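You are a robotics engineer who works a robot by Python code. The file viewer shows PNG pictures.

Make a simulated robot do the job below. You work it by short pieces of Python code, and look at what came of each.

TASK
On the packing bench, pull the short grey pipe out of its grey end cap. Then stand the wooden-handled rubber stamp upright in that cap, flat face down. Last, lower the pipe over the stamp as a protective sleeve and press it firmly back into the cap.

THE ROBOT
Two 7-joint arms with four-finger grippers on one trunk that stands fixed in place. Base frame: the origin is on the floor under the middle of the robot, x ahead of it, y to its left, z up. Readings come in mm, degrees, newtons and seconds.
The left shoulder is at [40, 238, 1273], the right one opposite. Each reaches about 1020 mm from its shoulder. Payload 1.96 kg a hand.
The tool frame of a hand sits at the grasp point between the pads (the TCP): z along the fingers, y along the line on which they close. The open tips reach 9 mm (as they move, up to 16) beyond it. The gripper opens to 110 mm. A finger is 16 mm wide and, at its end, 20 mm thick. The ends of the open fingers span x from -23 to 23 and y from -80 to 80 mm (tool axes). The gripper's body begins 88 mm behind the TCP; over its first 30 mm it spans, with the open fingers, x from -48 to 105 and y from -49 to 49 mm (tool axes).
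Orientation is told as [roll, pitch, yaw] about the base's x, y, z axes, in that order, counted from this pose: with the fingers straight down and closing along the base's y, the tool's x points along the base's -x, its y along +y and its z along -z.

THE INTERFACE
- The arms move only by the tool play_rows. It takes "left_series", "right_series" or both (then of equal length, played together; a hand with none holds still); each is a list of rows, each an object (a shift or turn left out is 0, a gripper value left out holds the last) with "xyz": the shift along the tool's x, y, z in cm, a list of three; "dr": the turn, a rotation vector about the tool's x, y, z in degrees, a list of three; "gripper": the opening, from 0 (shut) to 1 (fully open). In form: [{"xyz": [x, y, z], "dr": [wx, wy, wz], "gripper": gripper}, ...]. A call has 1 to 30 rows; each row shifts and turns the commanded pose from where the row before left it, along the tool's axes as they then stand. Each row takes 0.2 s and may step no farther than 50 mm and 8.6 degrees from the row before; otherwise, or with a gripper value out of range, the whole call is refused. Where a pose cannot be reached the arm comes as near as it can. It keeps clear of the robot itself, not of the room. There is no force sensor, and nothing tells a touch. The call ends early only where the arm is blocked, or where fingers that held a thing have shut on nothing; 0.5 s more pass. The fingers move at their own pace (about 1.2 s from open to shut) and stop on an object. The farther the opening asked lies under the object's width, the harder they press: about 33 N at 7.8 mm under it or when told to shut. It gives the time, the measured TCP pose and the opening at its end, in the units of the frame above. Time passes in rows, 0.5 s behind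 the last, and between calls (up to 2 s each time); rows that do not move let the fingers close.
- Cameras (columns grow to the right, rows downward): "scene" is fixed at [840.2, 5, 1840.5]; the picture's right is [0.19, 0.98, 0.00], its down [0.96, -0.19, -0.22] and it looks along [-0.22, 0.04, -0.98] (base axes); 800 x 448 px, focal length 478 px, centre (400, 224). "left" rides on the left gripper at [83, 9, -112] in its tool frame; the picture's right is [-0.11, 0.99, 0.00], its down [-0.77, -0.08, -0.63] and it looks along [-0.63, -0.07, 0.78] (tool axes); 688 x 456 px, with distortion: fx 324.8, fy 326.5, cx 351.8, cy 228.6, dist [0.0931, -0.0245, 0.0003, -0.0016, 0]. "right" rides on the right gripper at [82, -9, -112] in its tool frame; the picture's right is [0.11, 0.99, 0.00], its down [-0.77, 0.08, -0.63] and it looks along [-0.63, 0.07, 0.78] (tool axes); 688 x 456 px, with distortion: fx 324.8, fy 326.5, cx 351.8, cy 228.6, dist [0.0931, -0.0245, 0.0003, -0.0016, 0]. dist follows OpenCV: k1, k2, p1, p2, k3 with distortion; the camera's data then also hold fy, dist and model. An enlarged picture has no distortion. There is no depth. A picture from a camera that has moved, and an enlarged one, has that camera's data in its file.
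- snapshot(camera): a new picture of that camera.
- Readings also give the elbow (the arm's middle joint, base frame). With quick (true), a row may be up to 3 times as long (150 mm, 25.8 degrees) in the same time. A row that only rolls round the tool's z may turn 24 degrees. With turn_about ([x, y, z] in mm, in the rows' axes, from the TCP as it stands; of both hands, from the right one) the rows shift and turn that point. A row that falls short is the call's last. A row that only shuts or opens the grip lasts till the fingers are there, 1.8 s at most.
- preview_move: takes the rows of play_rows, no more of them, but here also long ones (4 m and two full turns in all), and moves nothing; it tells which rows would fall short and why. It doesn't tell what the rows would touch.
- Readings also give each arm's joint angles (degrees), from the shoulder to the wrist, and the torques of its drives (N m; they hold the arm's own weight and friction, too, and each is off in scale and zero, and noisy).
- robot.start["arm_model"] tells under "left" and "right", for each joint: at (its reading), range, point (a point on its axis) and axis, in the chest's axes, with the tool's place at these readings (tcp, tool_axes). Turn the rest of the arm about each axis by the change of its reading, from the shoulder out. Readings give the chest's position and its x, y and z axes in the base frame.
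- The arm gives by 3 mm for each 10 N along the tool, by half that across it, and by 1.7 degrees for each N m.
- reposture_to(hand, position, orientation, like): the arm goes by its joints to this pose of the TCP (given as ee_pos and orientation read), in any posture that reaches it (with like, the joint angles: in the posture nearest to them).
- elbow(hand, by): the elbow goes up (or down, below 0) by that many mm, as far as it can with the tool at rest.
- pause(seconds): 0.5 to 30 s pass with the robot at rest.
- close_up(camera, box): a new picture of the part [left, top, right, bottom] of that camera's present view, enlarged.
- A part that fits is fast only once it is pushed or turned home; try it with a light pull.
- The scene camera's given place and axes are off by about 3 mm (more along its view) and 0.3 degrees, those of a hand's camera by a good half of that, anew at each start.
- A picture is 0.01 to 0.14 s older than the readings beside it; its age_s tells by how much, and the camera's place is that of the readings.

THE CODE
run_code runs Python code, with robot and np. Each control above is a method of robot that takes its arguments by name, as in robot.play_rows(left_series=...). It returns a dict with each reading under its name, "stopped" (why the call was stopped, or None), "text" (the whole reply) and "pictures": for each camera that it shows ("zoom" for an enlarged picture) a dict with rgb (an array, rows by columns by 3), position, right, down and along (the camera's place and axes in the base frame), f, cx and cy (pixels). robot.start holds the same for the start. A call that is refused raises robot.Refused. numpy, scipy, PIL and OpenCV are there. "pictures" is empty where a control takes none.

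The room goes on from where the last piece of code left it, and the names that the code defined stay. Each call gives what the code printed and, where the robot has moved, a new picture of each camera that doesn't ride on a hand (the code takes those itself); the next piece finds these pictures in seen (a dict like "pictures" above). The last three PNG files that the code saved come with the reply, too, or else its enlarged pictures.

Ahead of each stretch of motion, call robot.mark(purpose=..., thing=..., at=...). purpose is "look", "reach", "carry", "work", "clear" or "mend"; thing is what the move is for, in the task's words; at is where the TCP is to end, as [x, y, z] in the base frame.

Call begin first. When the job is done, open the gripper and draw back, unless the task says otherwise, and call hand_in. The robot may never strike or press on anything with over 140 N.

Request:
begin()

```text
The code runs in /workdir/runs/start0.
t: 0.0
left_ee_pos: [505.3, 346.8, 1153.8]
left_orientation: [0.0, 0.0, 8.5]
left_opening: 109.9
left_joint angles: [110.1, 59.7, -99.1, 114.3, 140.3, -114.4, 100.4]
left_joint torques: [20.81, -6.34, 10.21, -2.46, -0.01, -0.19, -0.21]
left_elbow: [280.2, 602.7, 1355.7]
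right_ee_pos: [429.7, -124.0, 1159.5]
right_orientation: [-0.1, -0.1, 8.3]
right_opening: 109.8
right_joint angles: [98.2, 34.8, -79.8, 126.6, -117.0, 120.9, -136.4]
right_joint torques: [26.27, -3.15, 12.24, -2.06, 0.16, 0.09, 0.07]
right_elbow: [415.4, -462.8, 1333.9]
chest position: [-1.2, -0.2, 1273.0]
chest axes: [[1.0, 0.0, 0.0], [0.0, 1.0, 0.0], [0.0, 0.0, 1.0]]
at 0 s; pictures: scene
```

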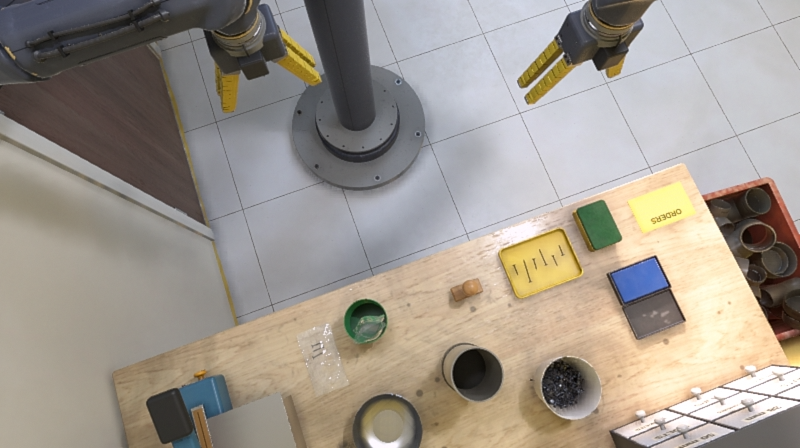

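```python
import numpy as np, json
from PIL import Image
s=robot.start
print(s.keys())
print({k:(v if k!='rgb' else v.shape) for k,v in s['pictures']['scene'].items()})
print(s['arm_model'])
z=robot.close_up(camera='scene',box=[420,260,540,420])
print(z['text'])
print({k:(v if k!='rgb' else v.shape) for k,v in z['pictures']['zoom'].items()})
Image.fromarray(z['pictures']['zoom']['rgb']).save('z1.png')
l=robot.snapshot(camera='left'); r=robot.snapshot(camera='right')
Image.fromarray(l['pictures']['left']['rgb']).save('l.png')
Image.fromarray(r['pictures']['right']['rgb']).save('r.png')
print({k:(v if k!='rgb' else v.shape) for k,v in l['pictures']['left'].items()})
```

```text
dict_keys(['stopped', 'text', 't', 'left_ee_pos', 'left_orientation', 'left_opening', 'left_joint angles', 'left_joint torques', 'left_elbow', 'right_ee_pos', 'right_orientation', 'right_opening', 'right_joint angles', 'right_joint torques', 'right_elbow', 'chest position', 'chest axes', 'pictures', 'arm_model'])
{'position': array([ 840.2,    5. , 1840.5]), 'right': array([0.1911, 0.9816, 0.    ]), 'down': array([ 0.9573, -0.1863, -0.2209]), 'along': array([-0.2168,  0.0422, -0.9753]), 'f': 478.4, 'cx': 400.0, 'cy': 224.0, 'age_s': 0.107, 'rgb': (448, 800, 3)}
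{'left': {'at': [110.11, 59.72, -99.14, 114.33, 140.33, -114.35, 100.41], 'range': [[-66.0, 170.0], [-23.0, 147.0], [-147.0, 147.0], [2.0, 144.0], [-164.0, 164.0], [-164.0, 164.0], [-172.0, 172.0]], 'point': [[40.0, 161.1, 0.0], [40.0, 238.3, 0.0], [102.9, 353.0, 23.0], [277.8, 604.0, 81.5], [368.0, 534.3, 95.2], [504.4, 345.2, 109.2], [504.5, 345.2, 54.2]], 'axis': [[0.0, -1.0, 0.0], [-0.3438, 0.0, 0.9391], [-0.4735, -0.8636, -0.1733], [0.2106, 0.0801, -0.9743], [-0.5842, 0.8094, -0.0597], [-0.8658, 0.0299, 0.4995], [-0.0008, 0.0002, 1.0]], 'slides': [False, False, False, False, False, False, False], 'tcp': [504.6, 345.2, -118.7], 'tool_axes': [[-0.9892, -0.1468, -0.0008], [-0.1468, 0.9892, -0.0003], [0.0008, -0.0002, -1.0]]}, 'right': {'at': [98.16, 34.78, -79.79, 126.57, -117.03, 120.9, -136.37], 'range': [[-66.0, 170.0], [-23.0, 147.0], [-147.0, 147.0], [2.0, 144.0], [-164.0, 164.0], [-164.0, 164.0], [-172.0, 172.0]], 'point': [[40.0, -161.1, 0.0], [40.0, -238.3, 0.0], [147.9, -314.0, 15.5], [417.3, -464.0, 60.0], [443.0, -354.5, 83.1], [429.3, -123.5, 114.7], [429.3, -123.5, 59.7]], 'axis': [[0.0, -1.0, 0.0], [0.142, 0.0, -0.9899], [0.813, -0.5705, 0.1166], [-0.2398, -0.1456, 0.9598], [-0.0583, 0.9891, 0.1354], [-0.6822, 0.5339, -0.4995], [-0.0005, 0.0005, -1.0]], 'slides': [False, False, False, False, False, False, False], 'tcp': [429.2, -123.4, -113.2], 'tool_axes': [[-0.9894, -0.1449, 0.0004], [-0.1449, 0.9894, 0.0006], [-0.0005, 0.0005, -1.0]]}}
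2.80 times; it has an f, cx and cy of its own
{'position': array([ 840.2,    5. , 1840.5]), 'right': array([0.1911, 0.9816, 0.    ]), 'down': array([ 0.9573, -0.1863, -0.2209]), 'along': array([-0.2168,  0.0422, -0.9753]), 'f': 1339.4, 'cx': 176.0, 'cy': -100.8, 'age_s': 0.107, 'rgb': (448, 800, 3)}
{'position': array([ 421.8,  341.3, 1267.2]), 'right': array([-0.0405,  0.9992, -0.    ]), 'down': array([0.7758, 0.0315, 0.6302]), 'along': array([ 0.6297,  0.0254, -0.7764]), 'f': 324.8, 'cx': 351.8, 'cy': 228.6, 'fy': 326.5, 'dist': array([ 0.0931, -0.0245,  0.0003, -0.0016,  0.    ]), 'model': 'radial', 'age_s': 0.081, 'rgb': (456, 688, 3)}
at 0 s; pictures: z1.png, l.png, r.png
```

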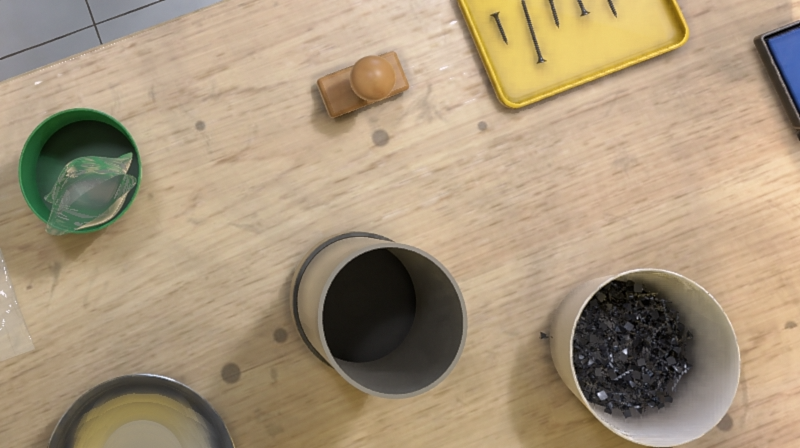

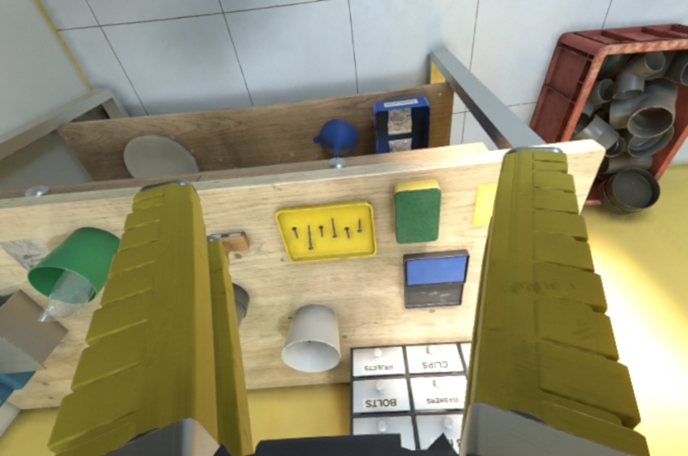

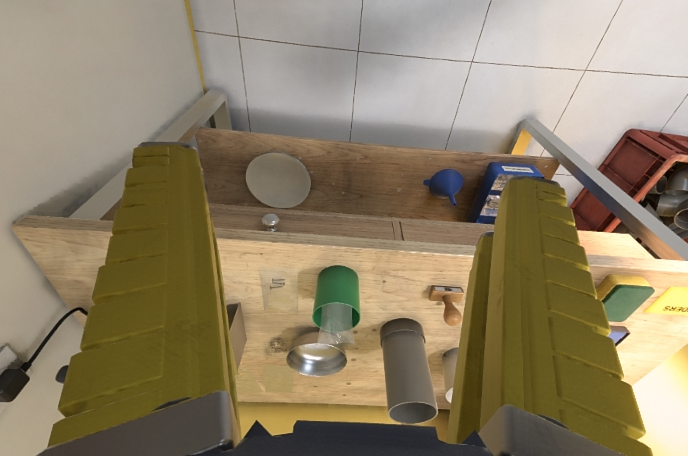

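```python
P={}
def cu(name,cam,box):
    z=robot.close_up(camera=cam,box=box)['pictures']['zoom']
    P[name]=z
    Image.fromarray(z['rgb']).save(name+'.png')
    print(name,{k:(v if k!='rgb' else v.shape) for k,v in z.items()})
    return z
P['z1']=z['pictures']['zoom']
cu('r1','right',[350,305,470,435])
cu('r2','right',[400,270,490,340])
cu('s1','scene',[425,330,525,410])
```

```text
r1 {'position': array([ 348.1, -144.2, 1272. ]), 'right': array([-2.494e-01,  9.684e-01, -8.000e-04]), 'down': array([0.753 , 0.1943, 0.6287]), 'along': array([ 0.6089,  0.1562, -0.7778]), 'f': 1184.1, 'cx': 134.8, 'cy': -272.9, 'age_s': 0.077, 'rgb': (452, 688, 3)}
r2 {'position': array([ 348.1, -144.2, 1272. ]), 'right': array([-2.494e-01,  9.684e-01, -8.000e-04]), 'down': array([0.753 , 0.1943, 0.6287]), 'along': array([ 0.6089,  0.1562, -0.7778]), 'f': 2130.3, 'cx': -258.9, 'cy': -266.1, 'age_s': 0.077, 'rgb': (452, 688, 3)}
s1 {'position': array([ 840.2,    5. , 1840.5]), 'right': array([0.1911, 0.9816, 0.    ]), 'down': array([ 0.9573, -0.1863, -0.2209]), 'along': array([-0.2168,  0.0422, -0.9753]), 'f': 2678.9, 'cx': -20.0, 'cy': -593.6, 'age_s': 0.107, 'rgb': (448, 800, 3)}
at 0 s; pictures: r1.png, r2.png, s1.png
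```

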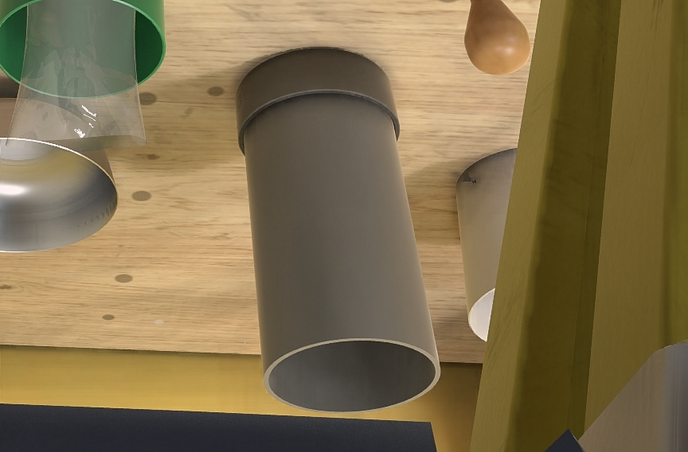

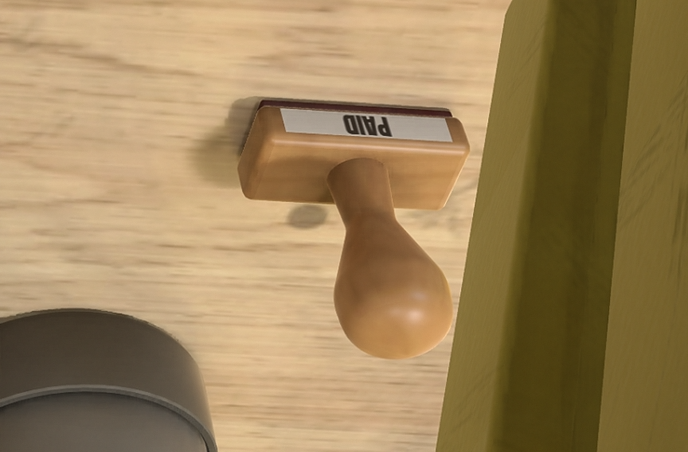

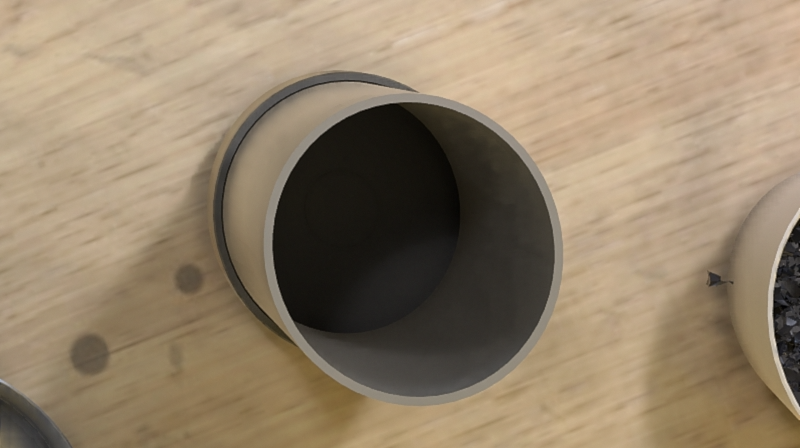

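```python
import cv2
from scipy.optimize import least_squares
from scipy.spatial.transform import Rotation as Rot
def ray(p,u,v):
    if 'dist' in p and p['dist'] is not None:
        K=np.array([[p['f'],0,p['cx']],[0,p['fy'],p['cy']],[0,0,1]])
        x,y=cv2.undistortPoints(np.array([[[u,v]]],float),K,np.array(p['dist']))[0,0]
    else:
        x=(u-p['cx'])/p['f'];y=(v-p['cy'])/p['f']
    d=x*np.array(p['right'])+y*np.array(p['down'])+np.array(p['along'])
    return np.array(p['position'],float),d/np.linalg.norm(d)
def proj(p,X):
    X=np.atleast_2d(X)-np.array(p['position'])
    c=np.stack([X@p['right'],X@p['down'],X@p['along']],1)
    if 'dist' in p and p['dist'] is not None:
        K=np.array([[p['f'],0,p['cx']],[0,p['fy'],p['cy']],[0,0,1]])
        return cv2.projectPoints(c,np.zeros(3),np.zeros(3),K,np.array(p['dist']))[0][:,0]
    return np.stack([p['cx']+p['f']*c[:,0]/c[:,2],p['cy']+p['f']*c[:,1]/c[:,2]],1)
def tri(*obs):
    A=np.zeros((3,3));b=np.zeros(3);R=[]
    for p,u,v in obs:
        o,d=ray(p,u,v);M=np.eye(3)-np.outer(d,d);A+=M;b+=M@o;R.append((o,M))
    X=np.linalg.solve(A,b)
    return X.round(1),[round(float(np.linalg.norm(M@(X-o))),1) for o,M in R]
def onz(p,u,v,z):
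    o,d=ray(p,u,v);return o+d*(z-o[2])/d[2]
cu('s2','scene',[440,265,500,315])
print('knot A',tri((P['r1'],215,91),(P['s1'],188,278)))
print('knot B',tri((P['r1'],147,98),(P['s1'],89,354)))
print('knot C',tri((P['r2'],307,215),(P['z1'],380,137)))
print('pipe top',tri((P['r1'],352,375),(P['s1'],413,249)))
print('ball',tri((P['r2'],393,300),(P['z1'],372,78)))
cu('l1','left',[190,210,290,330])
cu('s3','scene',[280,230,640,448])
```

```text
s2 {'position': array([ 840.2,    5. , 1840.5]), 'right': array([0.1911, 0.9816, 0.    ]), 'down': array([ 0.9573, -0.1863, -0.2209]), 'along': array([-0.2168,  0.0422, -0.9753]), 'f': 4286.2, 'cx': -227.2, 'cy': -367.4, 'age_s': 0.107, 'rgb': (448, 800, 3)}
knot A (array([943.9,  59.6, 848.9]), [0.1, 0.1])
knot B (array([962.1,  20.8, 848.6]), [0.5, 0.5])
knot C (array([822.8, 160.2, 848.4]), [0.1, 0.1])
pipe top (array([ 931.3,  118.3, 1012.6]), [0.6, 0.6])
ball (array([783.4, 154.7, 909.1]), [0.5, 0.5])
l1 {'position': array([ 421.8,  341.3, 1267.2]), 'right': array([-0.0405,  0.9992, -0.    ]), 'down': array([0.7758, 0.0315, 0.6302]), 'along': array([ 0.6297,  0.0254, -0.7764]), 'f': 1244.6, 'cx': 763.7, 'cy': 70.4, 'age_s': 0.081, 'rgb': (452, 688, 3)}
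s3 {'position': array([ 840.2,    5. , 1840.5]), 'right': array([0.1911, 0.9816, 0.    ]), 'down': array([ 0.9573, -0.1863, -0.2209]), 'along': array([-0.2168,  0.0422, -0.9753]), 'f': 983.1, 'cx': 276.7, 'cy': -12.3, 'age_s': 0.107, 'rgb': (448, 800, 3)}
at 0 s; pictures: s2.png, l1.png, s3.png
```

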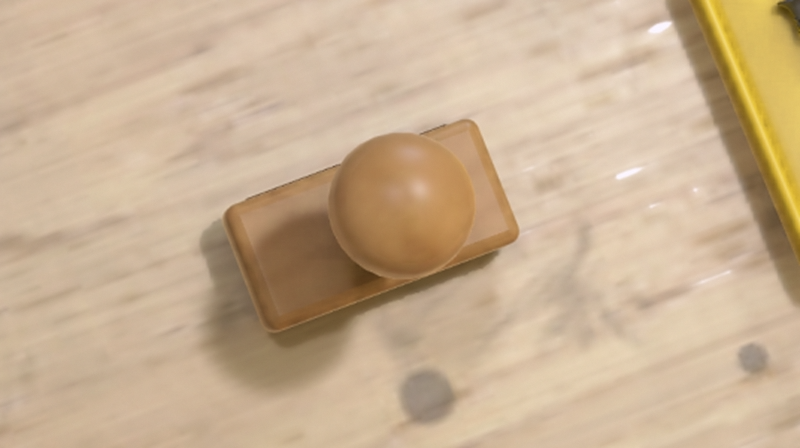

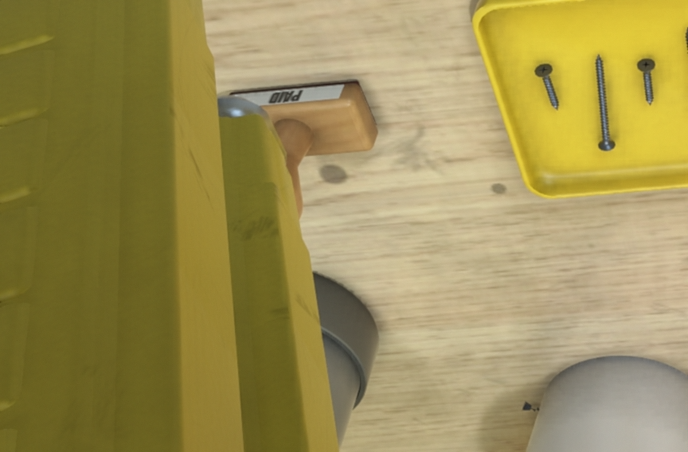

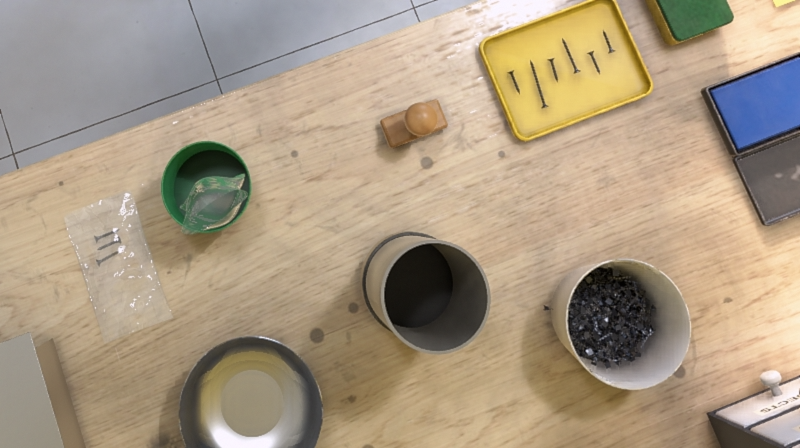

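```python
def circ(c,r,z,n=120):
    t=np.linspace(0,2*np.pi,n)
    return np.stack([c[0]+r*np.cos(t),c[1]+r*np.sin(t),np.full(n,z)],1)
def cres(p,pts,c,r,z):
    out=[]
    q=proj(p,circ(c,r,z,1500))
    for u,v in pts:
        X=onz(p,u,v,z)
        sg=np.sign(np.linalg.norm(X[:2]-c[:2])-r)
        out.append(sg*np.min(np.linalg.norm(q-[u,v],axis=1)))
    return out
def overlay(p,curves,name,sc=2,crop=None):
    im=cv2.resize(p['rgb'],None,fx=sc,fy=sc,interpolation=cv2.INTER_CUBIC).copy()
    cols=[(255,0,0),(0,255,0),(0,128,255),(255,255,0),(255,0,255),(0,255,255)]
    for i,C in enumerate(curves):
        for q in proj(p,C):
            if np.all(np.abs(q)<5000): cv2.circle(im,(int(round((q[0]+.5)*sc-.5)),int(round((q[1]+.5)*sc-.5))),1,cols[i%6],-1)
    if crop: im=im[crop[1]*sc:crop[3]*sc,crop[0]*sc:crop[2]*sc]
    Image.fromarray(im).save(name)
c=np.array([931.3,118.3])
cv=[circ(c,45,1012.6),circ(c,48.5,848.6+35),circ(c,48.5,848.6)]
overlay(P['r1'],cv,'o1.png');overlay(P['s1'],cv,'o2.png');overlay(P['l1'],cv,'o3.png')
sc=s['pictures']['scene']
P['sc']=sc;P['r']=r['pictures']['right'];P['l']=l['pictures']['left']
print('green cup top',tri((P['s3'],206,187),(P['r'],336,315)))
print('bowl',tri((P['sc'],388,427),(P['r'],316,360)))
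print('white cup',tri((P['s3'],629,324),(P['l'],311,356)))
for q in [(480,42),(523,142),(654,92)]: print('tray',onz(P['s3'],*q,860))
for q in [(112,371),(684,164),(300,440),(290,395),(610,432),(785,365)]: print(q,onz(sc,*q,849))
for q in [(222,210),(268,336),(522,238),(474,116)]: print('stamp',onz(P['s2'],*q,866))
```

```text
green cup top (array([807.6, -54.1, 928.3]), [0.0, 0.0])
bowl (array([1003. ,  -51.6,  901. ]), [2.6, 2.6])
white cup (array([993.9, 288.4, 939.5]), [0.3, 0.3])
tray [716.67547231 238.23445202 860.        ]
tray [822.0725335  256.32975138 860.        ]
tray [799.069277   396.87094551 860.        ]
(112, 371) [ 804.37723767 -570.95617947  849.        ]
(684, 164) [606.43137871 683.32485853 849.        ]
(300, 440) [1002.04414613 -222.89809315  849.        ]
(290, 395) [ 916.79056244 -230.20589631  849.        ]
(610, 432) [1102.38966079  367.86546945  849.        ]
(785, 365) [1049.03709844  745.7133614   849.        ]
stamp [774.44857208 121.32861693 866.        ]
stamp [803.95711023 125.45461619 866.        ]
stamp [793.5478863  186.50332938 866.        ]
stamp [764.62199332 182.10064197 866.        ]
at 0 s; pictures: o1.png, o2.png, o3.png
```

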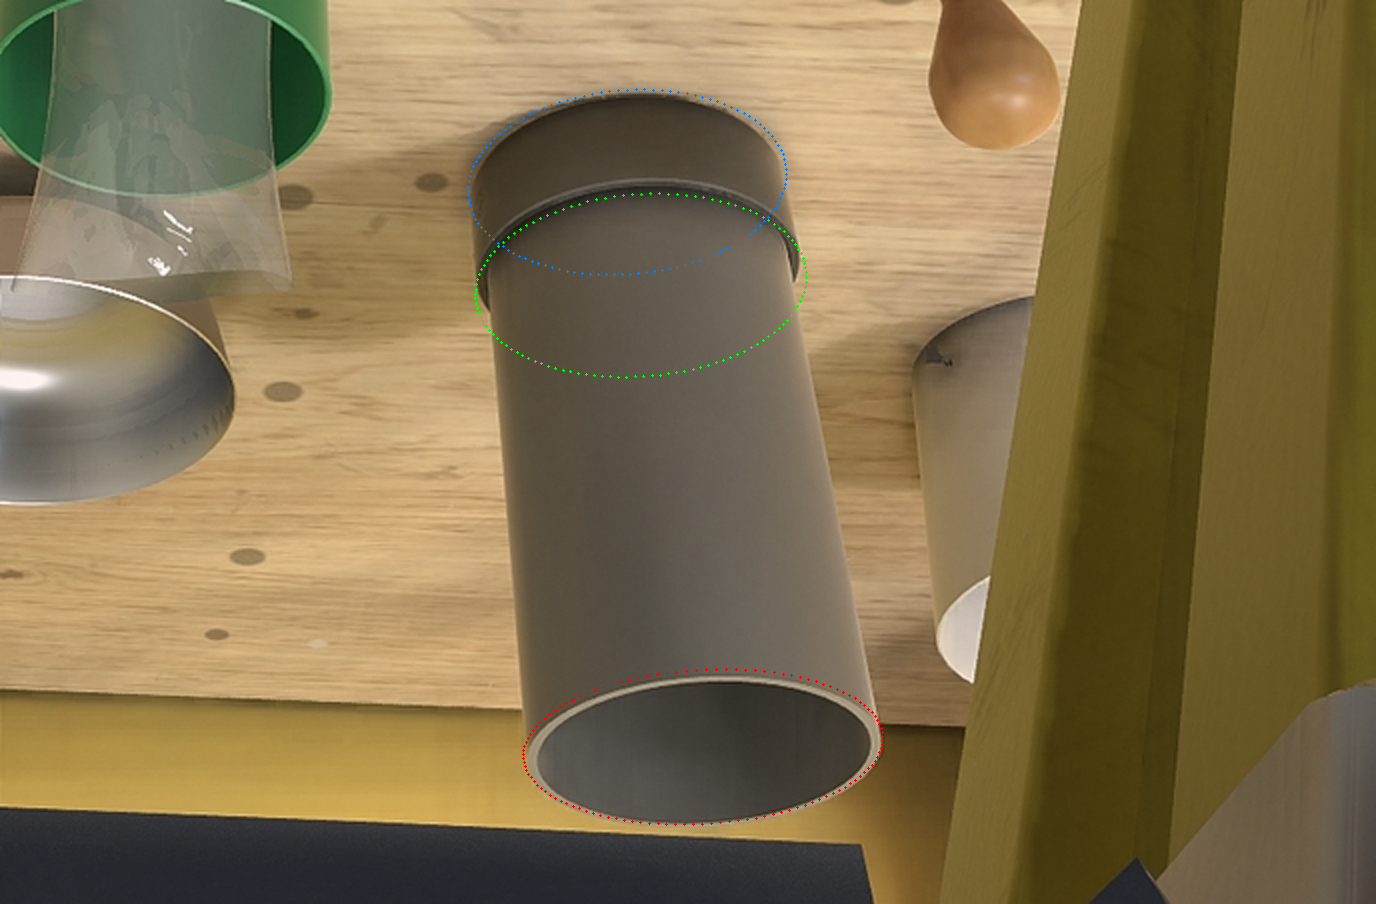

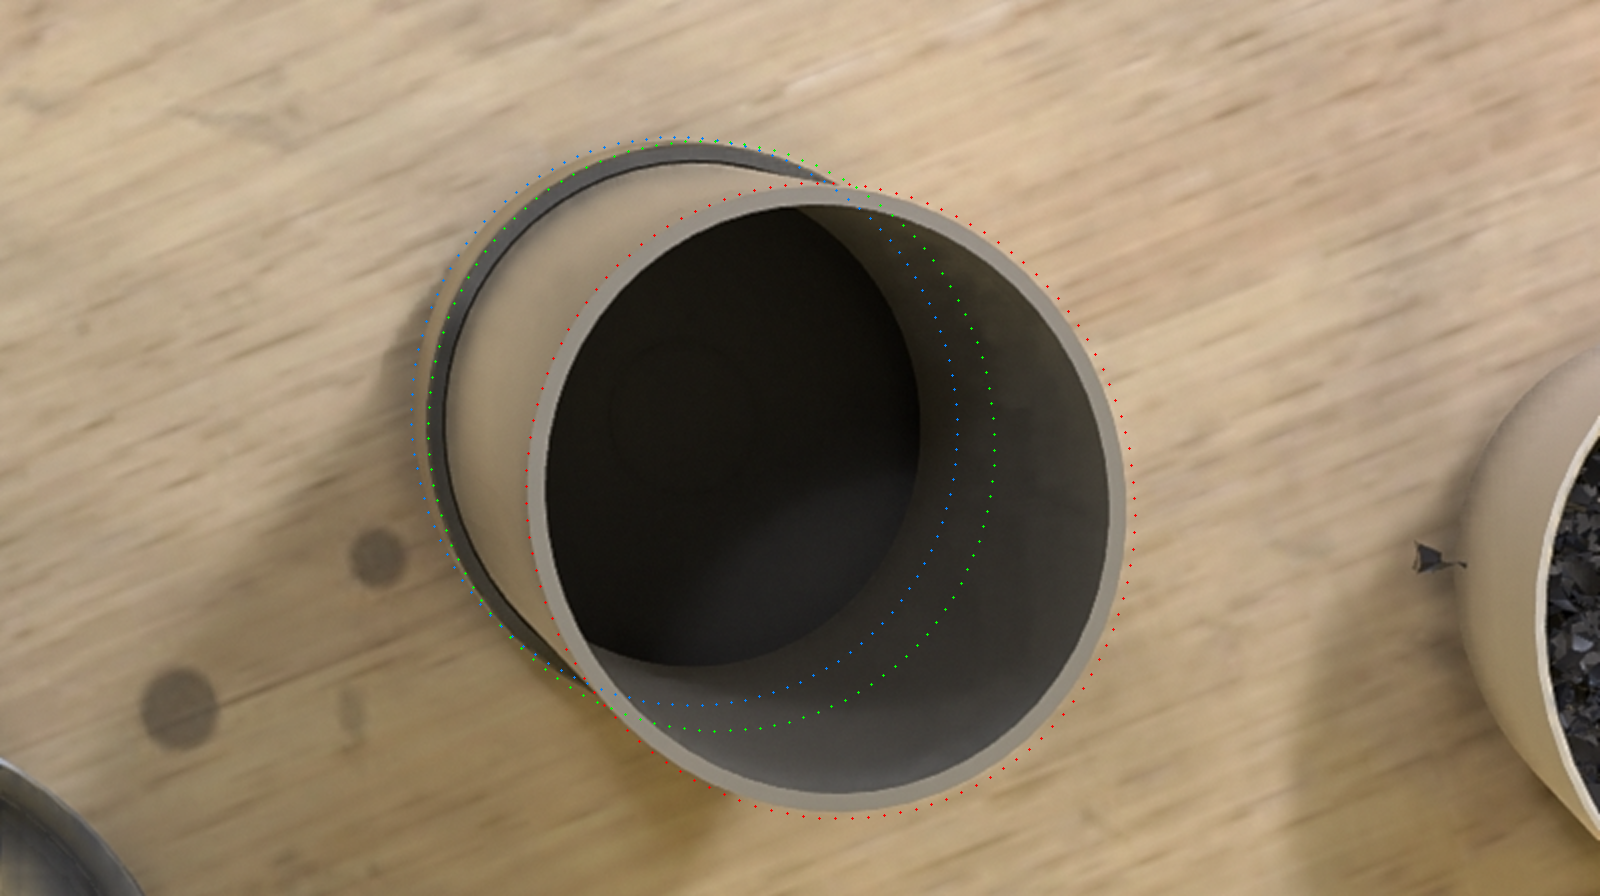

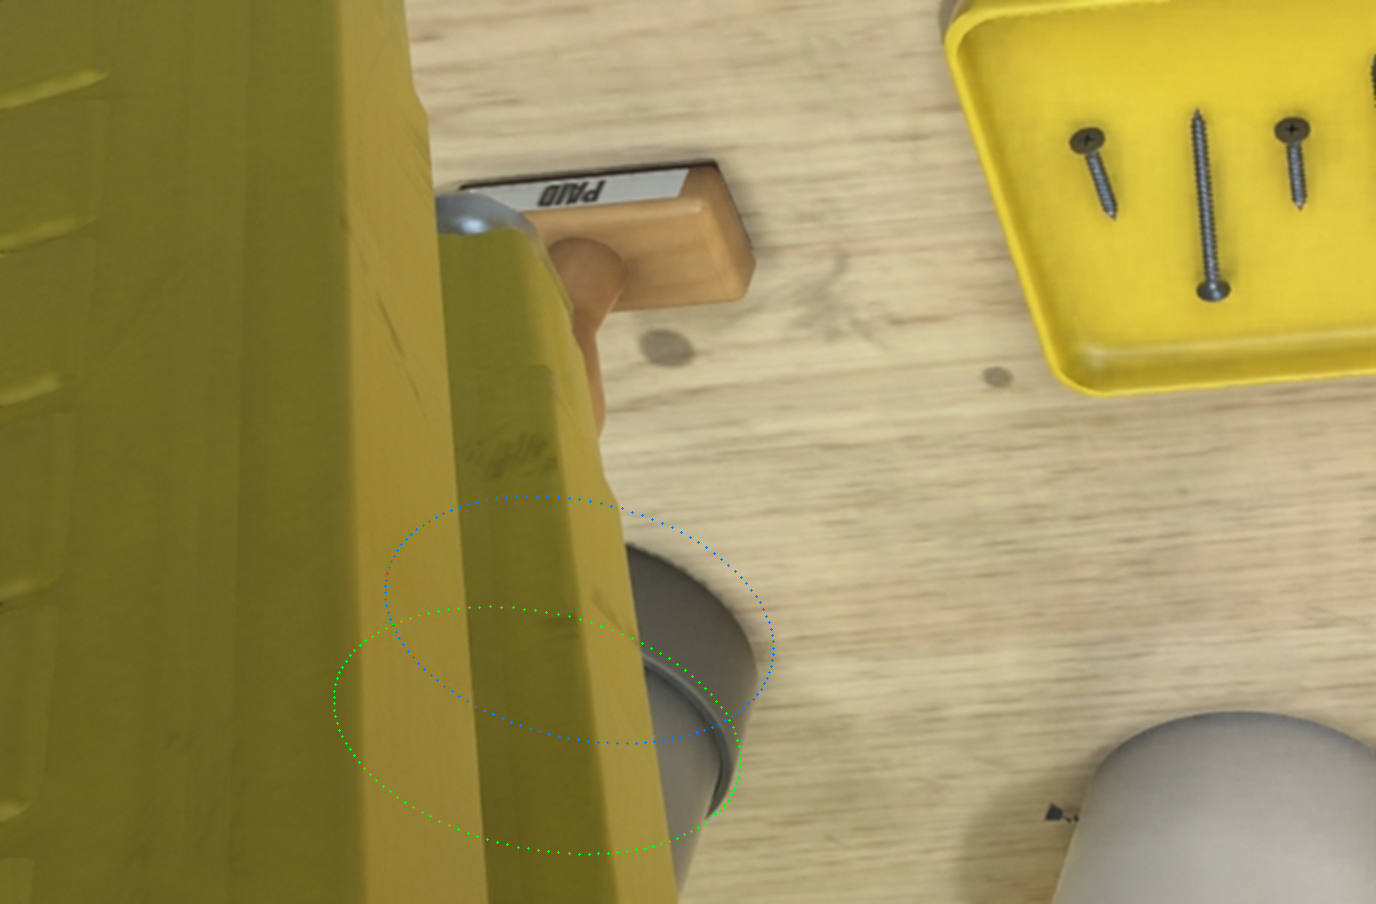

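```python
cu('g1','scene',[180,0,340,125])
cu('g2','scene',[500,0,670,115])
cu('g3','right',[0,0,688,456])
```

```text
g1 {'position': array([ 840.2,    5. , 1840.5]), 'right': array([0.1911, 0.9816, 0.    ]), 'down': array([ 0.9573, -0.1863, -0.2209]), 'along': array([-0.2168,  0.0422, -0.9753]), 'f': 1714.5, 'cx': 901.8, 'cy': 802.8, 'age_s': 0.107, 'rgb': (448, 800, 3)}
g2 {'position': array([ 840.2,    5. , 1840.5]), 'right': array([0.1911, 0.9816, 0.    ]), 'down': array([ 0.9573, -0.1863, -0.2209]), 'along': array([-0.2168,  0.0422, -0.9753]), 'f': 1863.6, 'cx': -320.7, 'cy': 872.6, 'age_s': 0.107, 'rgb': (448, 800, 3)}
g3 {'position': array([ 348.1, -144.2, 1272. ]), 'right': array([-2.494e-01,  9.684e-01, -8.000e-04]), 'down': array([0.753 , 0.1943, 0.6287]), 'along': array([ 0.6089,  0.1562, -0.7778]), 'f': 336.0, 'cx': 345.8, 'cy': 226.8, 'age_s': 0.077, 'rgb': (452, 688, 3)}
at 0 s; pictures: g1.png, g2.png, g3.png
```

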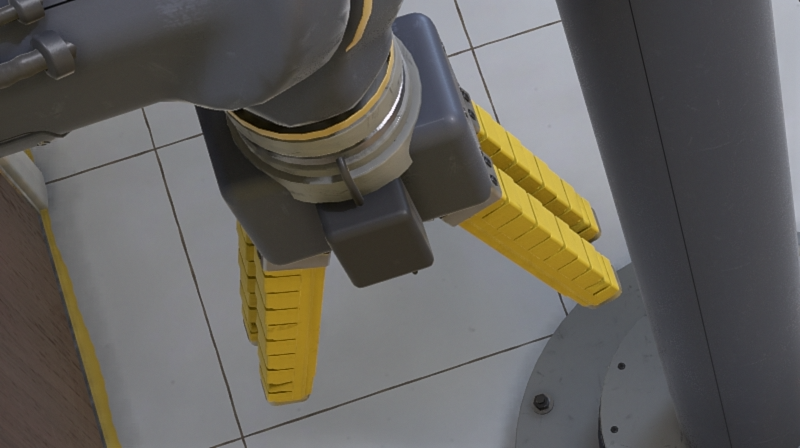

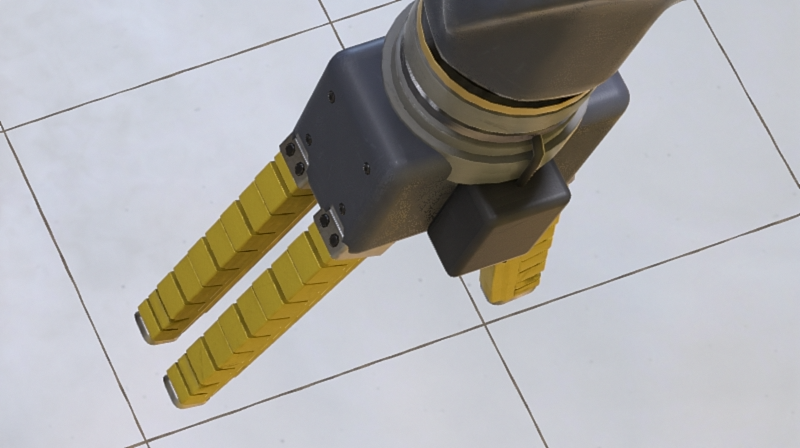

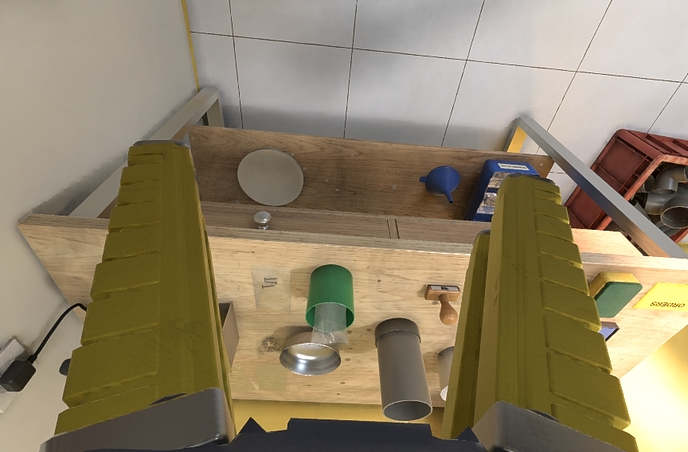

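```python
R0=np.diag([-1.,1,-1])
def Rof(o): return Rot.from_euler('xyz',o,degrees=True).as_matrix()@R0
def oof(R): return Rot.from_matrix(R@R0.T).as_euler('xyz',degrees=True)
def tool_cam(p,pos,R):
    q=dict(p);q['position']=R.T@(np.array(p['position'])-pos)
    for k in('right','down','along'):q[k]=R.T@np.array(p[k])
    return q
pr=np.array(s['right_ee_pos']);Rr=Rof(s['right_orientation'])
pl=np.array(s['left_ee_pos']);Rl=Rof(s['left_orientation'])
g=tool_cam(P['g3'],pr,Rr);print(g['position'],g['along'])
def onx(p,u,v,x):
    o,d=ray(p,u,v);return (o+d*(x-o[0])/d[0]).round(1)
for nm,q in dict(Rtip_in=(502,180),Rmid=(499,290),Rbase_in=(497,403),Rtip_out=(558,186),Rbase_out=(630,420),Ltip_in=(190,148),Lmid=(205,270),Lbase_in=(220,389),Ltip_out=(130,146),Lbase_out=(56,415)).items():
    print(nm,onx(g,*q,23),onx(g,*q,28))
for nm,q in dict(Rnear_far_base=(477,425),Rfar_tip=(481,233),Rfar_base=(447,435),Rfar_base2=(463,425)).items():
    print(nm,[onx(g,*q,x) for x in (7,-7,-23)])
g1=tool_cam(P['g1'],pr,Rr);g2=tool_cam(P['g2'],pl,Rl)
print(g1['position'],g2['position'])
for q in [(308,400),(325,268),(267,402),(263,272),(588,306),(460,225),(620,293),(500,200)]: print(q,onx(g1,*q,-23))
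for q in [(203,405),(357,262),(178,407),(335,258)]: print(q,onx(g2,*q,-23))
AM=s['arm_model'];CH=np.array(s['chest position'])
def fk(h,q,full=False):
    m=AM[h];T=np.eye(4);pts=[]
    for i in range(7):
        a=np.array(m['axis'][i]);a/=np.linalg.norm(a);p=np.array(m['point'][i])
        pts.append(T[:3,:3]@p+T[:3,3]+CH)
        Ri=Rot.from_rotvec(a*np.radians(q[i]-m['at'][i])).as_matrix()
        Ti=np.eye(4);Ti[:3,:3]=Ri;Ti[:3,3]=p-Ri@p
        T=T@Ti
    pos=T[:3,:3]@np.array(m['tcp'])+T[:3,3]+CH
    R=T[:3,:3]@np.array(m['tool_axes']).T
    return (pos,R,np.array(pts)) if full else (pos,R)
print(fk('left',s['left_joint angles'],True),Rl)
```

```text
[  83.46482278   -8.40554642 -112.6313462 ] [-0.62371222  0.06802475  0.77877223]
Rtip_in [23.  58.9 -0.3] [28.  53.3 -9.6]
Rmid [ 23.   36.6 -57.2] [ 28.   32.9 -61.8]
Rbase_in [ 23.  26. -85.] [ 28.   23.2 -87.2]
Rtip_out [23.  81.3 -0.9] [ 28.   73.9 -10.1]
Rbase_out [ 23.   50.7 -86.9] [ 28.   45.8 -89. ]
Ltip_in [ 23.  -59.1   1.3] [ 28.  -54.9  -8.1]
Lmid [ 23.  -35.  -57.6] [ 28.  -32.8 -62.2]
Lbase_in [ 23.  -23.8 -84.9] [ 28.  -22.5 -87.2]
Ltip_out [ 23.  -78.9  -1.5] [ 28.  -73.1 -10.7]
Lbase_out [ 23.  -47.5 -90.1] [ 28.  -44.3 -92. ]
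Rnear_far_base [array([  7. ,  28.8, -82.6]), array([ -7. ,  35.6, -77.1]), array([-23. ,  43.3, -70.8])]
Rfar_tip [array([  7. ,  52. , -14.1]), array([-7., 63.,  4.]), array([-23. ,  75.6,  24.6])]
Rfar_base [array([  7. ,  21.5, -84.8]), array([ -7. ,  26.9, -79.7]), array([-23. ,  33.2, -73.9])]
Rfar_base2 [array([  7. ,  25.6, -82.7]), array([ -7. ,  31.8, -77.2]), array([-23. ,  38.9, -71. ])]
[-426.01020792   67.20322939 -680.37583637] [-280.70015592 -387.54699388 -686.7       ]
(308, 400) [-23.  -64.2   7.2]
(325, 268) [-23.  -27.  -80.5]
(267, 402) [-23.  -79.5  -1.2]
(263, 272) [-23.  -48.3 -89.7]
(588, 306) [-23.   63.7   2.5]
(460, 225) [-23.   27.4 -81.3]
(620, 293) [-23.   78.8   0.2]
(500, 200) [-23.   45.3 -89.1]
(203, 405) [-23.  -73.5   0.5]
(357, 262) [-23.  -39.9 -86.8]
(178, 407) [-23.  -86.2  -6.2]
(335, 258) [-23.  -51.9 -96.1]
(array([ 503.74166639,  345.10190729, 1154.51476659]), array([[-9.89274612e-01, -1.46288200e-01,  1.72007014e-03],
       [-1.46287231e-01,  9.89275818e-01,  5.40128717e-04],
       [-1.81863799e-03,  2.97990697e-04, -9.99998715e-01]]), array([[  38.8       ,  160.9       , 1273.        ],
       [  38.8       ,  238.1       , 1273.        ],
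       [ 101.7416094 ,  352.77661496, 1296.00277784],
       [ 276.729181  ,  603.71042957, 1354.52482898],
       [ 366.92699854,  534.02037014, 1368.28961478],
       [ 503.33196077,  344.93323135, 1382.41442365],
       [ 503.48256836,  344.97391921, 1327.414554  ]])) [[-0.98901586 -0.14780941  0.        ]
 [-0.14780941  0.98901586  0.        ]
 [ 0.          0.         -1.        ]]
at 0 s; pictures: none, as the robot has not moved
```

```python
from scipy.ndimage import map_coordinates, gaussian_filter
def Rh(yaw,pitch,up=True):
    y_,p_=np.radians([yaw,pitch])
    z=np.array([np.cos(p_)*np.cos(y_),np.cos(p_)*np.sin(y_),-np.sin(p_)])
    x=np.array([np.sin(p_)*np.cos(y_),np.sin(p_)*np.sin(y_),np.cos(p_)])*(1 if up else -1)
    return np.stack([x,np.cross(z,x),z],1)
def rows_from(p0,Ra,poses,grip=None):
    rows=[];p=np.array(p0,float);R=Ra
    for i,(p1,R1) in enumerate(poses):
        row=dict(xyz=(R.T@(np.array(p1)-p)/10).tolist(),dr=np.degrees(Rot.from_matrix(R.T@R1).as_rotvec()).tolist())
        if grip is not None and grip[i] is not None: row['gripper']=float(grip[i])
        rows.append(row);p=np.array(p1,float);R=R1
    return rows
def hv(yaw): return np.array([np.cos(np.radians(yaw)),np.sin(np.radians(yaw)),0])
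C0=np.array([931.3,118.,0]);C1=np.array([892.,103.,0]);Z=np.array([0,0,1.])
L=[(C0-90*hv(-40)+1000*Z,Rh(-40,0)),(C0-8*hv(-40)+985*Z,Rh(-40,0)),(C1-8*hv(-53)+985*Z,Rh(-53,0)),(C1-8*hv(-53)+985*Z,Rh(-53,0)),(C1-8*hv(-53)+1100*Z,Rh(-53,0))]
Rr_=[(C1-170*hv(22)+990*Z,Rh(22,25)),(C1-170*hv(22)+990*Z,Rh(22,25)),(C1-100*hv(22)+920*Z,Rh(22,20)),(C1-12*hv(22)+878*Z,Rh(22,20)),(C1-12*hv(22)+878*Z,Rh(22,20))]
o=robot.preview_move(left_series=rows_from(pl,Rl,L));print(o)
o=robot.preview_move(right_series=rows_from(pr,Rr,Rr_));print(o['text'])
o=robot.preview_move(left_series=rows_from(pl,Rl,L),right_series=rows_from(pr,Rr,Rr_));print(o['text'])
```

```text
{'stopped': None, 'text': 'every row is in reach', 'every row is in reach': '', 'pictures': {}}
right hand would fall short: row 1, 2, 3, 4, 5 (row 1: joint 5 at its end (1 is at the shoulder); short by 75.0 mm and 32.0 degrees; another posture of the arm reaches the last pose)
right hand would fall short: row 1, 2, 3, 4, 5 (row 1: joint 5 at its end (1 is at the shoulder); short by 75.0 mm and 32.0 degrees; another posture of the arm reaches the last pose)
at 0 s; pictures: scene
```

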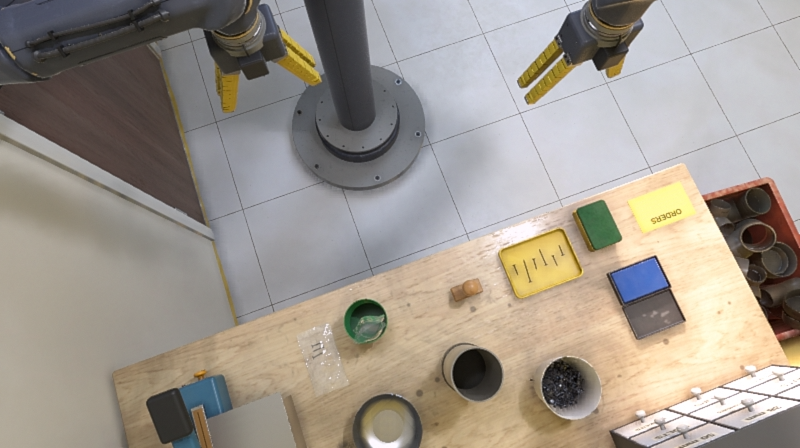

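```python
def jac(h,q):
    m=AM[h];T=np.eye(4);ax=[];pt=[]
    for i in range(7):
        a=np.array(m['axis'][i]);a/=np.linalg.norm(a);p=np.array(m['point'][i])
        ax.append(T[:3,:3]@a);pt.append(T[:3,:3]@p+T[:3,3]+CH)
        Ri=Rot.from_rotvec(a*np.radians(q[i]-m['at'][i])).as_matrix()
        Ti=np.eye(4);Ti[:3,:3]=Ri;Ti[:3,3]=p-Ri@p;T=T@Ti
    pos=T[:3,:3]@np.array(m['tcp'])+T[:3,3]+CH;R=T[:3,:3]@np.array(m['tool_axes']).T
    J=np.array([np.r_[np.cross(a,pos-p),a*300] for a,p in zip(ax,pt)]).T
    return pos,R,J,np.array(pt)
def ik(h,q,p,R,it=60):
    q=np.array(q,float);rg=np.array(AM[h]['range'])
    for k in range(it):
        pos,Rc,J,pt=jac(h,q)
        e=np.r_[p-pos,300*Rot.from_matrix(R@Rc.T).as_rotvec()]
        if np.linalg.norm(e)<0.05:break
        dq=np.degrees(J.T@np.linalg.solve(J@J.T+25*np.eye(6),e))
        dq*=min(1,8/np.abs(dq).max())
        q=np.clip(q+dq,rg[:,0],rg[:,1])
    return q,np.linalg.norm(e),pt
def slerp(Ra,Rb,t): return Ra@Rot.from_rotvec(t*Rot.from_matrix(Ra.T@Rb).as_rotvec()).as_matrix()
def track(h,q,poses,n=15,show=True):
    p,R=fk(h,q)
    for p1,R1 in poses:
        for t in np.linspace(0,1,n+1)[1:]:
            q,e,pt=ik(h,q,p+(p1-p)*t,slerp(R,R1,t),20)
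        if show:print(np.round(q),round(e,1),pt[3].round())
        p,R=p1,R1
    return q
np.set_printoptions(suppress=True,linewidth=150)
ql=track('left',s['left_joint angles'],L)
print()
qr=track('right',s['right_joint angles'],Rr_)
rng=np.random.default_rng(0);rg=np.array(AM['right']['range']);sol=[]
for i in range(150):
    q,e,pt=ik('right',rng.uniform(rg[:,0],rg[:,1]),*Rr_[-1],it=120)
    if e<0.5: sol.append(np.r_[q,pt[3]])
sol=np.array(sol);print(sol[np.argsort(sol[:,2])].round())
```

```text
[ 52.  30. -55.  62. 164. -20.  81.] 0.0 [ 364.  434. 1043.]
[ 58.  15. -50.  36. 164. -32.  79.] 0.0 [ 418.  325. 1060.]
[ 58.  16. -51.  36. 164. -49.  88.] 0.0 [ 417.  338. 1064.]
[ 58.  16. -51.  36. 164. -49.  88.] 0.0 [ 417.  338. 1064.]
[ 65.  25. -60.  53. 159. -35. 100.] 0.0 [ 421.  396. 1113.]

[  66.   21.  -84.  101. -164.   70.   53.] 170.0 [ 428. -367. 1103.]
[ 109.   -5. -147.  100. -164.   61.  135.] 153.8 [ 464. -186. 1390.]
[  97.  -10. -147.   79. -164.   55.  143.] 191.7 [ 471. -141. 1299.]
[  81.  -13. -147.   42. -164.   32.  146.] 180.1 [ 456. -120. 1179.]
[  81.  -13. -147.   42. -164.   32.  146.] 180.6 [ 456. -120. 1179.]
[[  79.  -11. -147.   40.    1.  -30.  -24.  458. -139. 1165.]
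 [  79.  -11. -147.   40.    1.  -30.  -24.  458. -139. 1165.]
 [  79.  -11. -147.   40.    1.  -30.  -24.  458. -139. 1165.]
 [  79.  -11. -147.   40.    1.  -30.  -24.  458. -139. 1165.]
 [  78.  -10. -143.   40.    0.  -30.  -28.  458. -146. 1161.]
 [  78.   -9. -142.   40.   -0.  -30.  -29.  458. -147. 1159.]
 [  75.   -6. -126.   40.   -3.  -29.  -45.  455. -167. 1138.]
 [  73.   -5. -120.   40.   -3.  -28.  -51.  453. -174. 1128.]
 [  72.   -4. -116.   40.   -4.  -28.  -54.  452. -177. 1123.]
 [  71.   -4. -114.   40.   -4.  -28.  -56.  451. -179. 1119.]
 [  71.   -4. -112.   40.  162.   28.  108.  450. -180. 1116.]
 [  70.   -3. -111.   40.   -4.  -28.  -60.  449. -181. 1114.]
 [  69.   -3. -108.   40.  162.   27.  104.  447. -183. 1109.]
 [  69.   -3. -106.   40.   -5.  -27.  -65.  446. -184. 1106.]
 [  68.   -3. -103.   40.  161.   27.   98.  444. -185. 1100.]
 [  67.   -3. -102.   40.   -5.  -27.  -69.  443. -186. 1098.]
 [  67.   -3. -100.   40.   -5.  -26.  -71.  442. -186. 1095.]
 [  66.   -2.  -96.   40.  161.   26.   91.  439. -188. 1088.]
 [  65.   -2.  -92.   40.  161.   26.   88.  436. -188. 1082.]
 [  64.   -2.  -92.   40.   -6.  -26.  -80.  436. -188. 1081.]
 [  64.   -2.  -89.   40.   -6.  -25.  -82.  434. -188. 1077.]
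 [  61.   -2.  -82.   40.  162.   25.   77.  427. -187. 1065.]
 [  60.   -3.  -79.   40.   -6.  -24.  -94.  425. -186. 1061.]
 [  59.   -3.  -76.   40.  162.   24.   70.  422. -185. 1055.]
 [  59.   -3.  -74.   40.   -5.  -24. -100.  420. -184. 1052.]
 [  57.   -3.  -69.   40.   -5.  -23. -106.  415. -181. 1045.]
 [  54.   -5.  -58.   40.   -4.  -23. -119.  404. -172. 1030.]
 [  53.   -6.  -53.   40.   -3.  -22. -125.  399. -166. 1024.]
 [  51.   -7.  -47.   40.   -2.  -22. -133.  393. -159. 1018.]
 [  50.   -8.  -44.   40.   -1.  -22. -137.  390. -155. 1014.]
 [  50.   -8.  -44.   40.   -1.  -22. -137.  389. -155. 1014.]
 [  46.  -15.  -18.   40.    5.  -21. -172.  366. -113. 1001.]
 [  46.  -15.  -18.   40.    5.  -21. -172.  366. -113. 1001.]
 [  46.  -15.  -18.   40.    5.  -21. -172.  366. -113. 1001.]
 [  46.  -15.  -18.   40.    5.  -21. -172.  366. -113. 1001.]
 [  45.  -19.   -5.   40.    9.  -21.  172.  359.  -92. 1003.]
 [  45.  -19.   -5.   40.    9.  -21.  172.  359.  -92. 1003.]
 [  45.  -19.   -5.   40.    9.  -21.  172.  359.  -92. 1003.]
 [  45.  -19.   -5.   40.    9.  -21.  172.  359.  -92. 1003.]
 [  45.  -20.   -4.   40.    9.  -21.  170.  358.  -88. 1003.]
 [  45.  -20.   -3.   40.    9.  -21.  169.  357.  -88. 1003.]
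 [  45.  -20.   -3.   40.    9.  -21.  169.  357.  -87. 1004.]
 [  45.  -22.    3.   40.   11.  -21.  161.  354.  -77. 1006.]
 [  45.  -22.    4.   40.   11.  -21.  160.  354.  -75. 1007.]]
at 0 s; pictures: none, as the robot has not moved
```

```python
def sols(h,pose,n=60):
    rg=np.array(AM[h]['range']);sol=[]
    for i in range(n):
        q0=rng.uniform(rg[:,0],rg[:,1]);q0[:4]=[65,10,rng.uniform(-140,-30),45]
        q,e,pt=ik(h,q0,*pose,it=100)
        if e<0.5: sol.append(np.r_[q,pt[3]])
    sol=np.array(sol);print(sol[np.argsort(sol[:,2])].round())
sols('left',L[2],40)
sols('left',(L[2][0],Rh(-53,0,False)),30)
cu('b1','right',[290,255,400,385])
cu('b2','scene',[330,285,400,360])
cu('b3','left',[10,215,130,335])
```

```text
[[  81.   13. -147.   36.  -80.  -65.   59.  465.  318. 1177.]
 [  81.   13. -147.   36.  -80.  -65.   59.  465.  318. 1177.]
 [  81.   13. -147.   36.  -80.  -65.   59.  465.  318. 1177.]
 [  81.   13. -147.   36.  -80.  -65.   59.  465.  318. 1177.]
 [  81.   13. -147.   36.  -80.  -65.   59.  465.  318. 1177.]
 [  81.   13. -145.   36.  -81.  -64.   59.  464.  320. 1176.]
 [  81.   13. -144.   36.  -83.  -63.   59.  464.  321. 1175.]
 [  78.   16. -131.   36.  -98.  -58.   59.  457.  336. 1162.]
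 [  77.   17. -125.   36.   46.   56. -151.  455.  340. 1157.]
 [  77.   17. -124.   36. -105.  -56.   59.  454.  341. 1156.]
 [  75.   18. -118.   36. -113.  -54.   60.  451.  346. 1148.]
 [  74.   18. -113.   36.   33.   52. -146.  448.  349. 1142.]
 [  72.   19. -105.   36. -128.  -50.   63.  444.  352. 1133.]
 [  69.   20.  -93.   36. -143.  -48.   68.  437.  355. 1116.]
 [  68.   20.  -91.   36. -146.  -48.   68.  436.  355. 1114.]
 [  68.   20.  -90.   36.    8.   47. -136.  436.  355. 1113.]
 [  58.   16.  -49.   36.  161.  -49.   89.  416.  335. 1061.]
 [  58.   16.  -49.   36.  -45.   49. -116.  416.  335. 1060.]
 [  57.   15.  -43.   36.  -52.   50. -115.  414.  330. 1055.]
 [  57.   15.  -42.   36.  -53.   51. -114.  414.  329. 1054.]
 [  56.   14.  -40.   36.  -56.   51. -114.  413.  327. 1052.]
 [  54.   12.  -29.   36.  139.  -55.   98.  410.  313. 1042.]
 [  54.   11.  -27.   36.  -73.   55. -111.  410.  310. 1041.]
 [  53.    9.  -20.   36.  130.  -58.  101.  409.  300. 1036.]
 [  53.    6.   -8.   36.  -95.   63. -110.  408.  283. 1031.]
 [  52.    4.   -1.   36. -103.   66. -110.  408.  271. 1030.]]
[[  79.   15. -135.   36.   55.   60.   26.  459.  332. 1167.]
 [  76.   17. -122.   36.   42.   55.   30.  453.  343. 1153.]
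 [  74.   18. -114.   36.   35.   53.   33.  449.  348. 1144.]
 [  74.   19. -111.   36.   32.   52.   34.  447.  350. 1140.]
 [  72.   19. -107.   36.   27.   51.   36.  445.  352. 1134.]
 [  72.   19. -105.   36.   25.   50.   37.  444.  352. 1132.]
 [  65.   19.  -77.   36. -164.  -46. -105.  429.  353. 1095.]
 [  65.   19.  -77.   36. -164.  -46. -105.  429.  353. 1095.]
 [  61.   18.  -65.   36.  -24.   47.   57.  423.  348. 1079.]
 [  58.   16.  -50.   36.  -44.   49.   63.  416.  336. 1062.]
 [  56.   14.  -39.   36.  -57.   51.   67.  413.  326. 1051.]
 [  56.   14.  -37.   36.  -59.   52.   67.  412.  323. 1049.]
 [  55.   12.  -32.   36.  -66.   54.   68.  411.  317. 1044.]
 [  55.   12.  -31.   36.  -67.   54.   69.  411.  316. 1044.]
 [  54.   12.  -29.   36.  139.  -54.  -82.  410.  313. 1042.]
 [  54.   10.  -23.   36.  133.  -57.  -80.  409.  304. 1038.]
 [  54.   10.  -22.   36.  132.  -57.  -80.  409.  304. 1037.]
 [  53.   10.  -22.   36.  132.  -57.  -80.  409.  303. 1037.]
 [  53.    9.  -20.   36.  130.  -58.  -79.  409.  300. 1036.]
 [  53.    7.   -9.   36.  120.  -62.  -76.  408.  285. 1031.]
 [  52.    6.   -8.   36.  -95.   63.   70.  408.  283. 1031.]
 [  68.  -12.   91.   36.  164.   95.   41.  447.  181. 1109.]]
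b1 {'position': array([ 348.1, -144.2, 1272. ]), 'right': array([-0.2494,  0.9684, -0.0008]), 'down': array([0.753 , 0.1943, 0.6287]), 'along': array([ 0.6089,  0.1562, -0.7778]), 'f': 1162.3, 'cx': 367.7, 'cy': -93.7, 'age_s': 0.077, 'rgb': (452, 688, 3)}
b2 {'position': array([ 840.2,    5. , 1840.5]), 'right': array([0.1911, 0.9816, 0.    ]), 'down': array([ 0.9573, -0.1863, -0.2209]), 'along': array([-0.2168,  0.0422, -0.9753]), 'f': 2857.4, 'cx': 609.1, 'cy': -364.4, 'age_s': 0.107, 'rgb': (448, 800, 3)}
b3 {'position': array([ 421.8,  341.3, 1267.2]), 'right': array([-0.0405,  0.9992, -0.    ]), 'down': array([0.7758, 0.0315, 0.6302]), 'along': array([ 0.6297,  0.0254, -0.7764]), 'f': 1284.2, 'cx': 1321.9, 'cy': 51.6, 'age_s': 0.081, 'rgb': (452, 688, 3)}
at 0 s; pictures: b1.png, b2.png, b3.png
```

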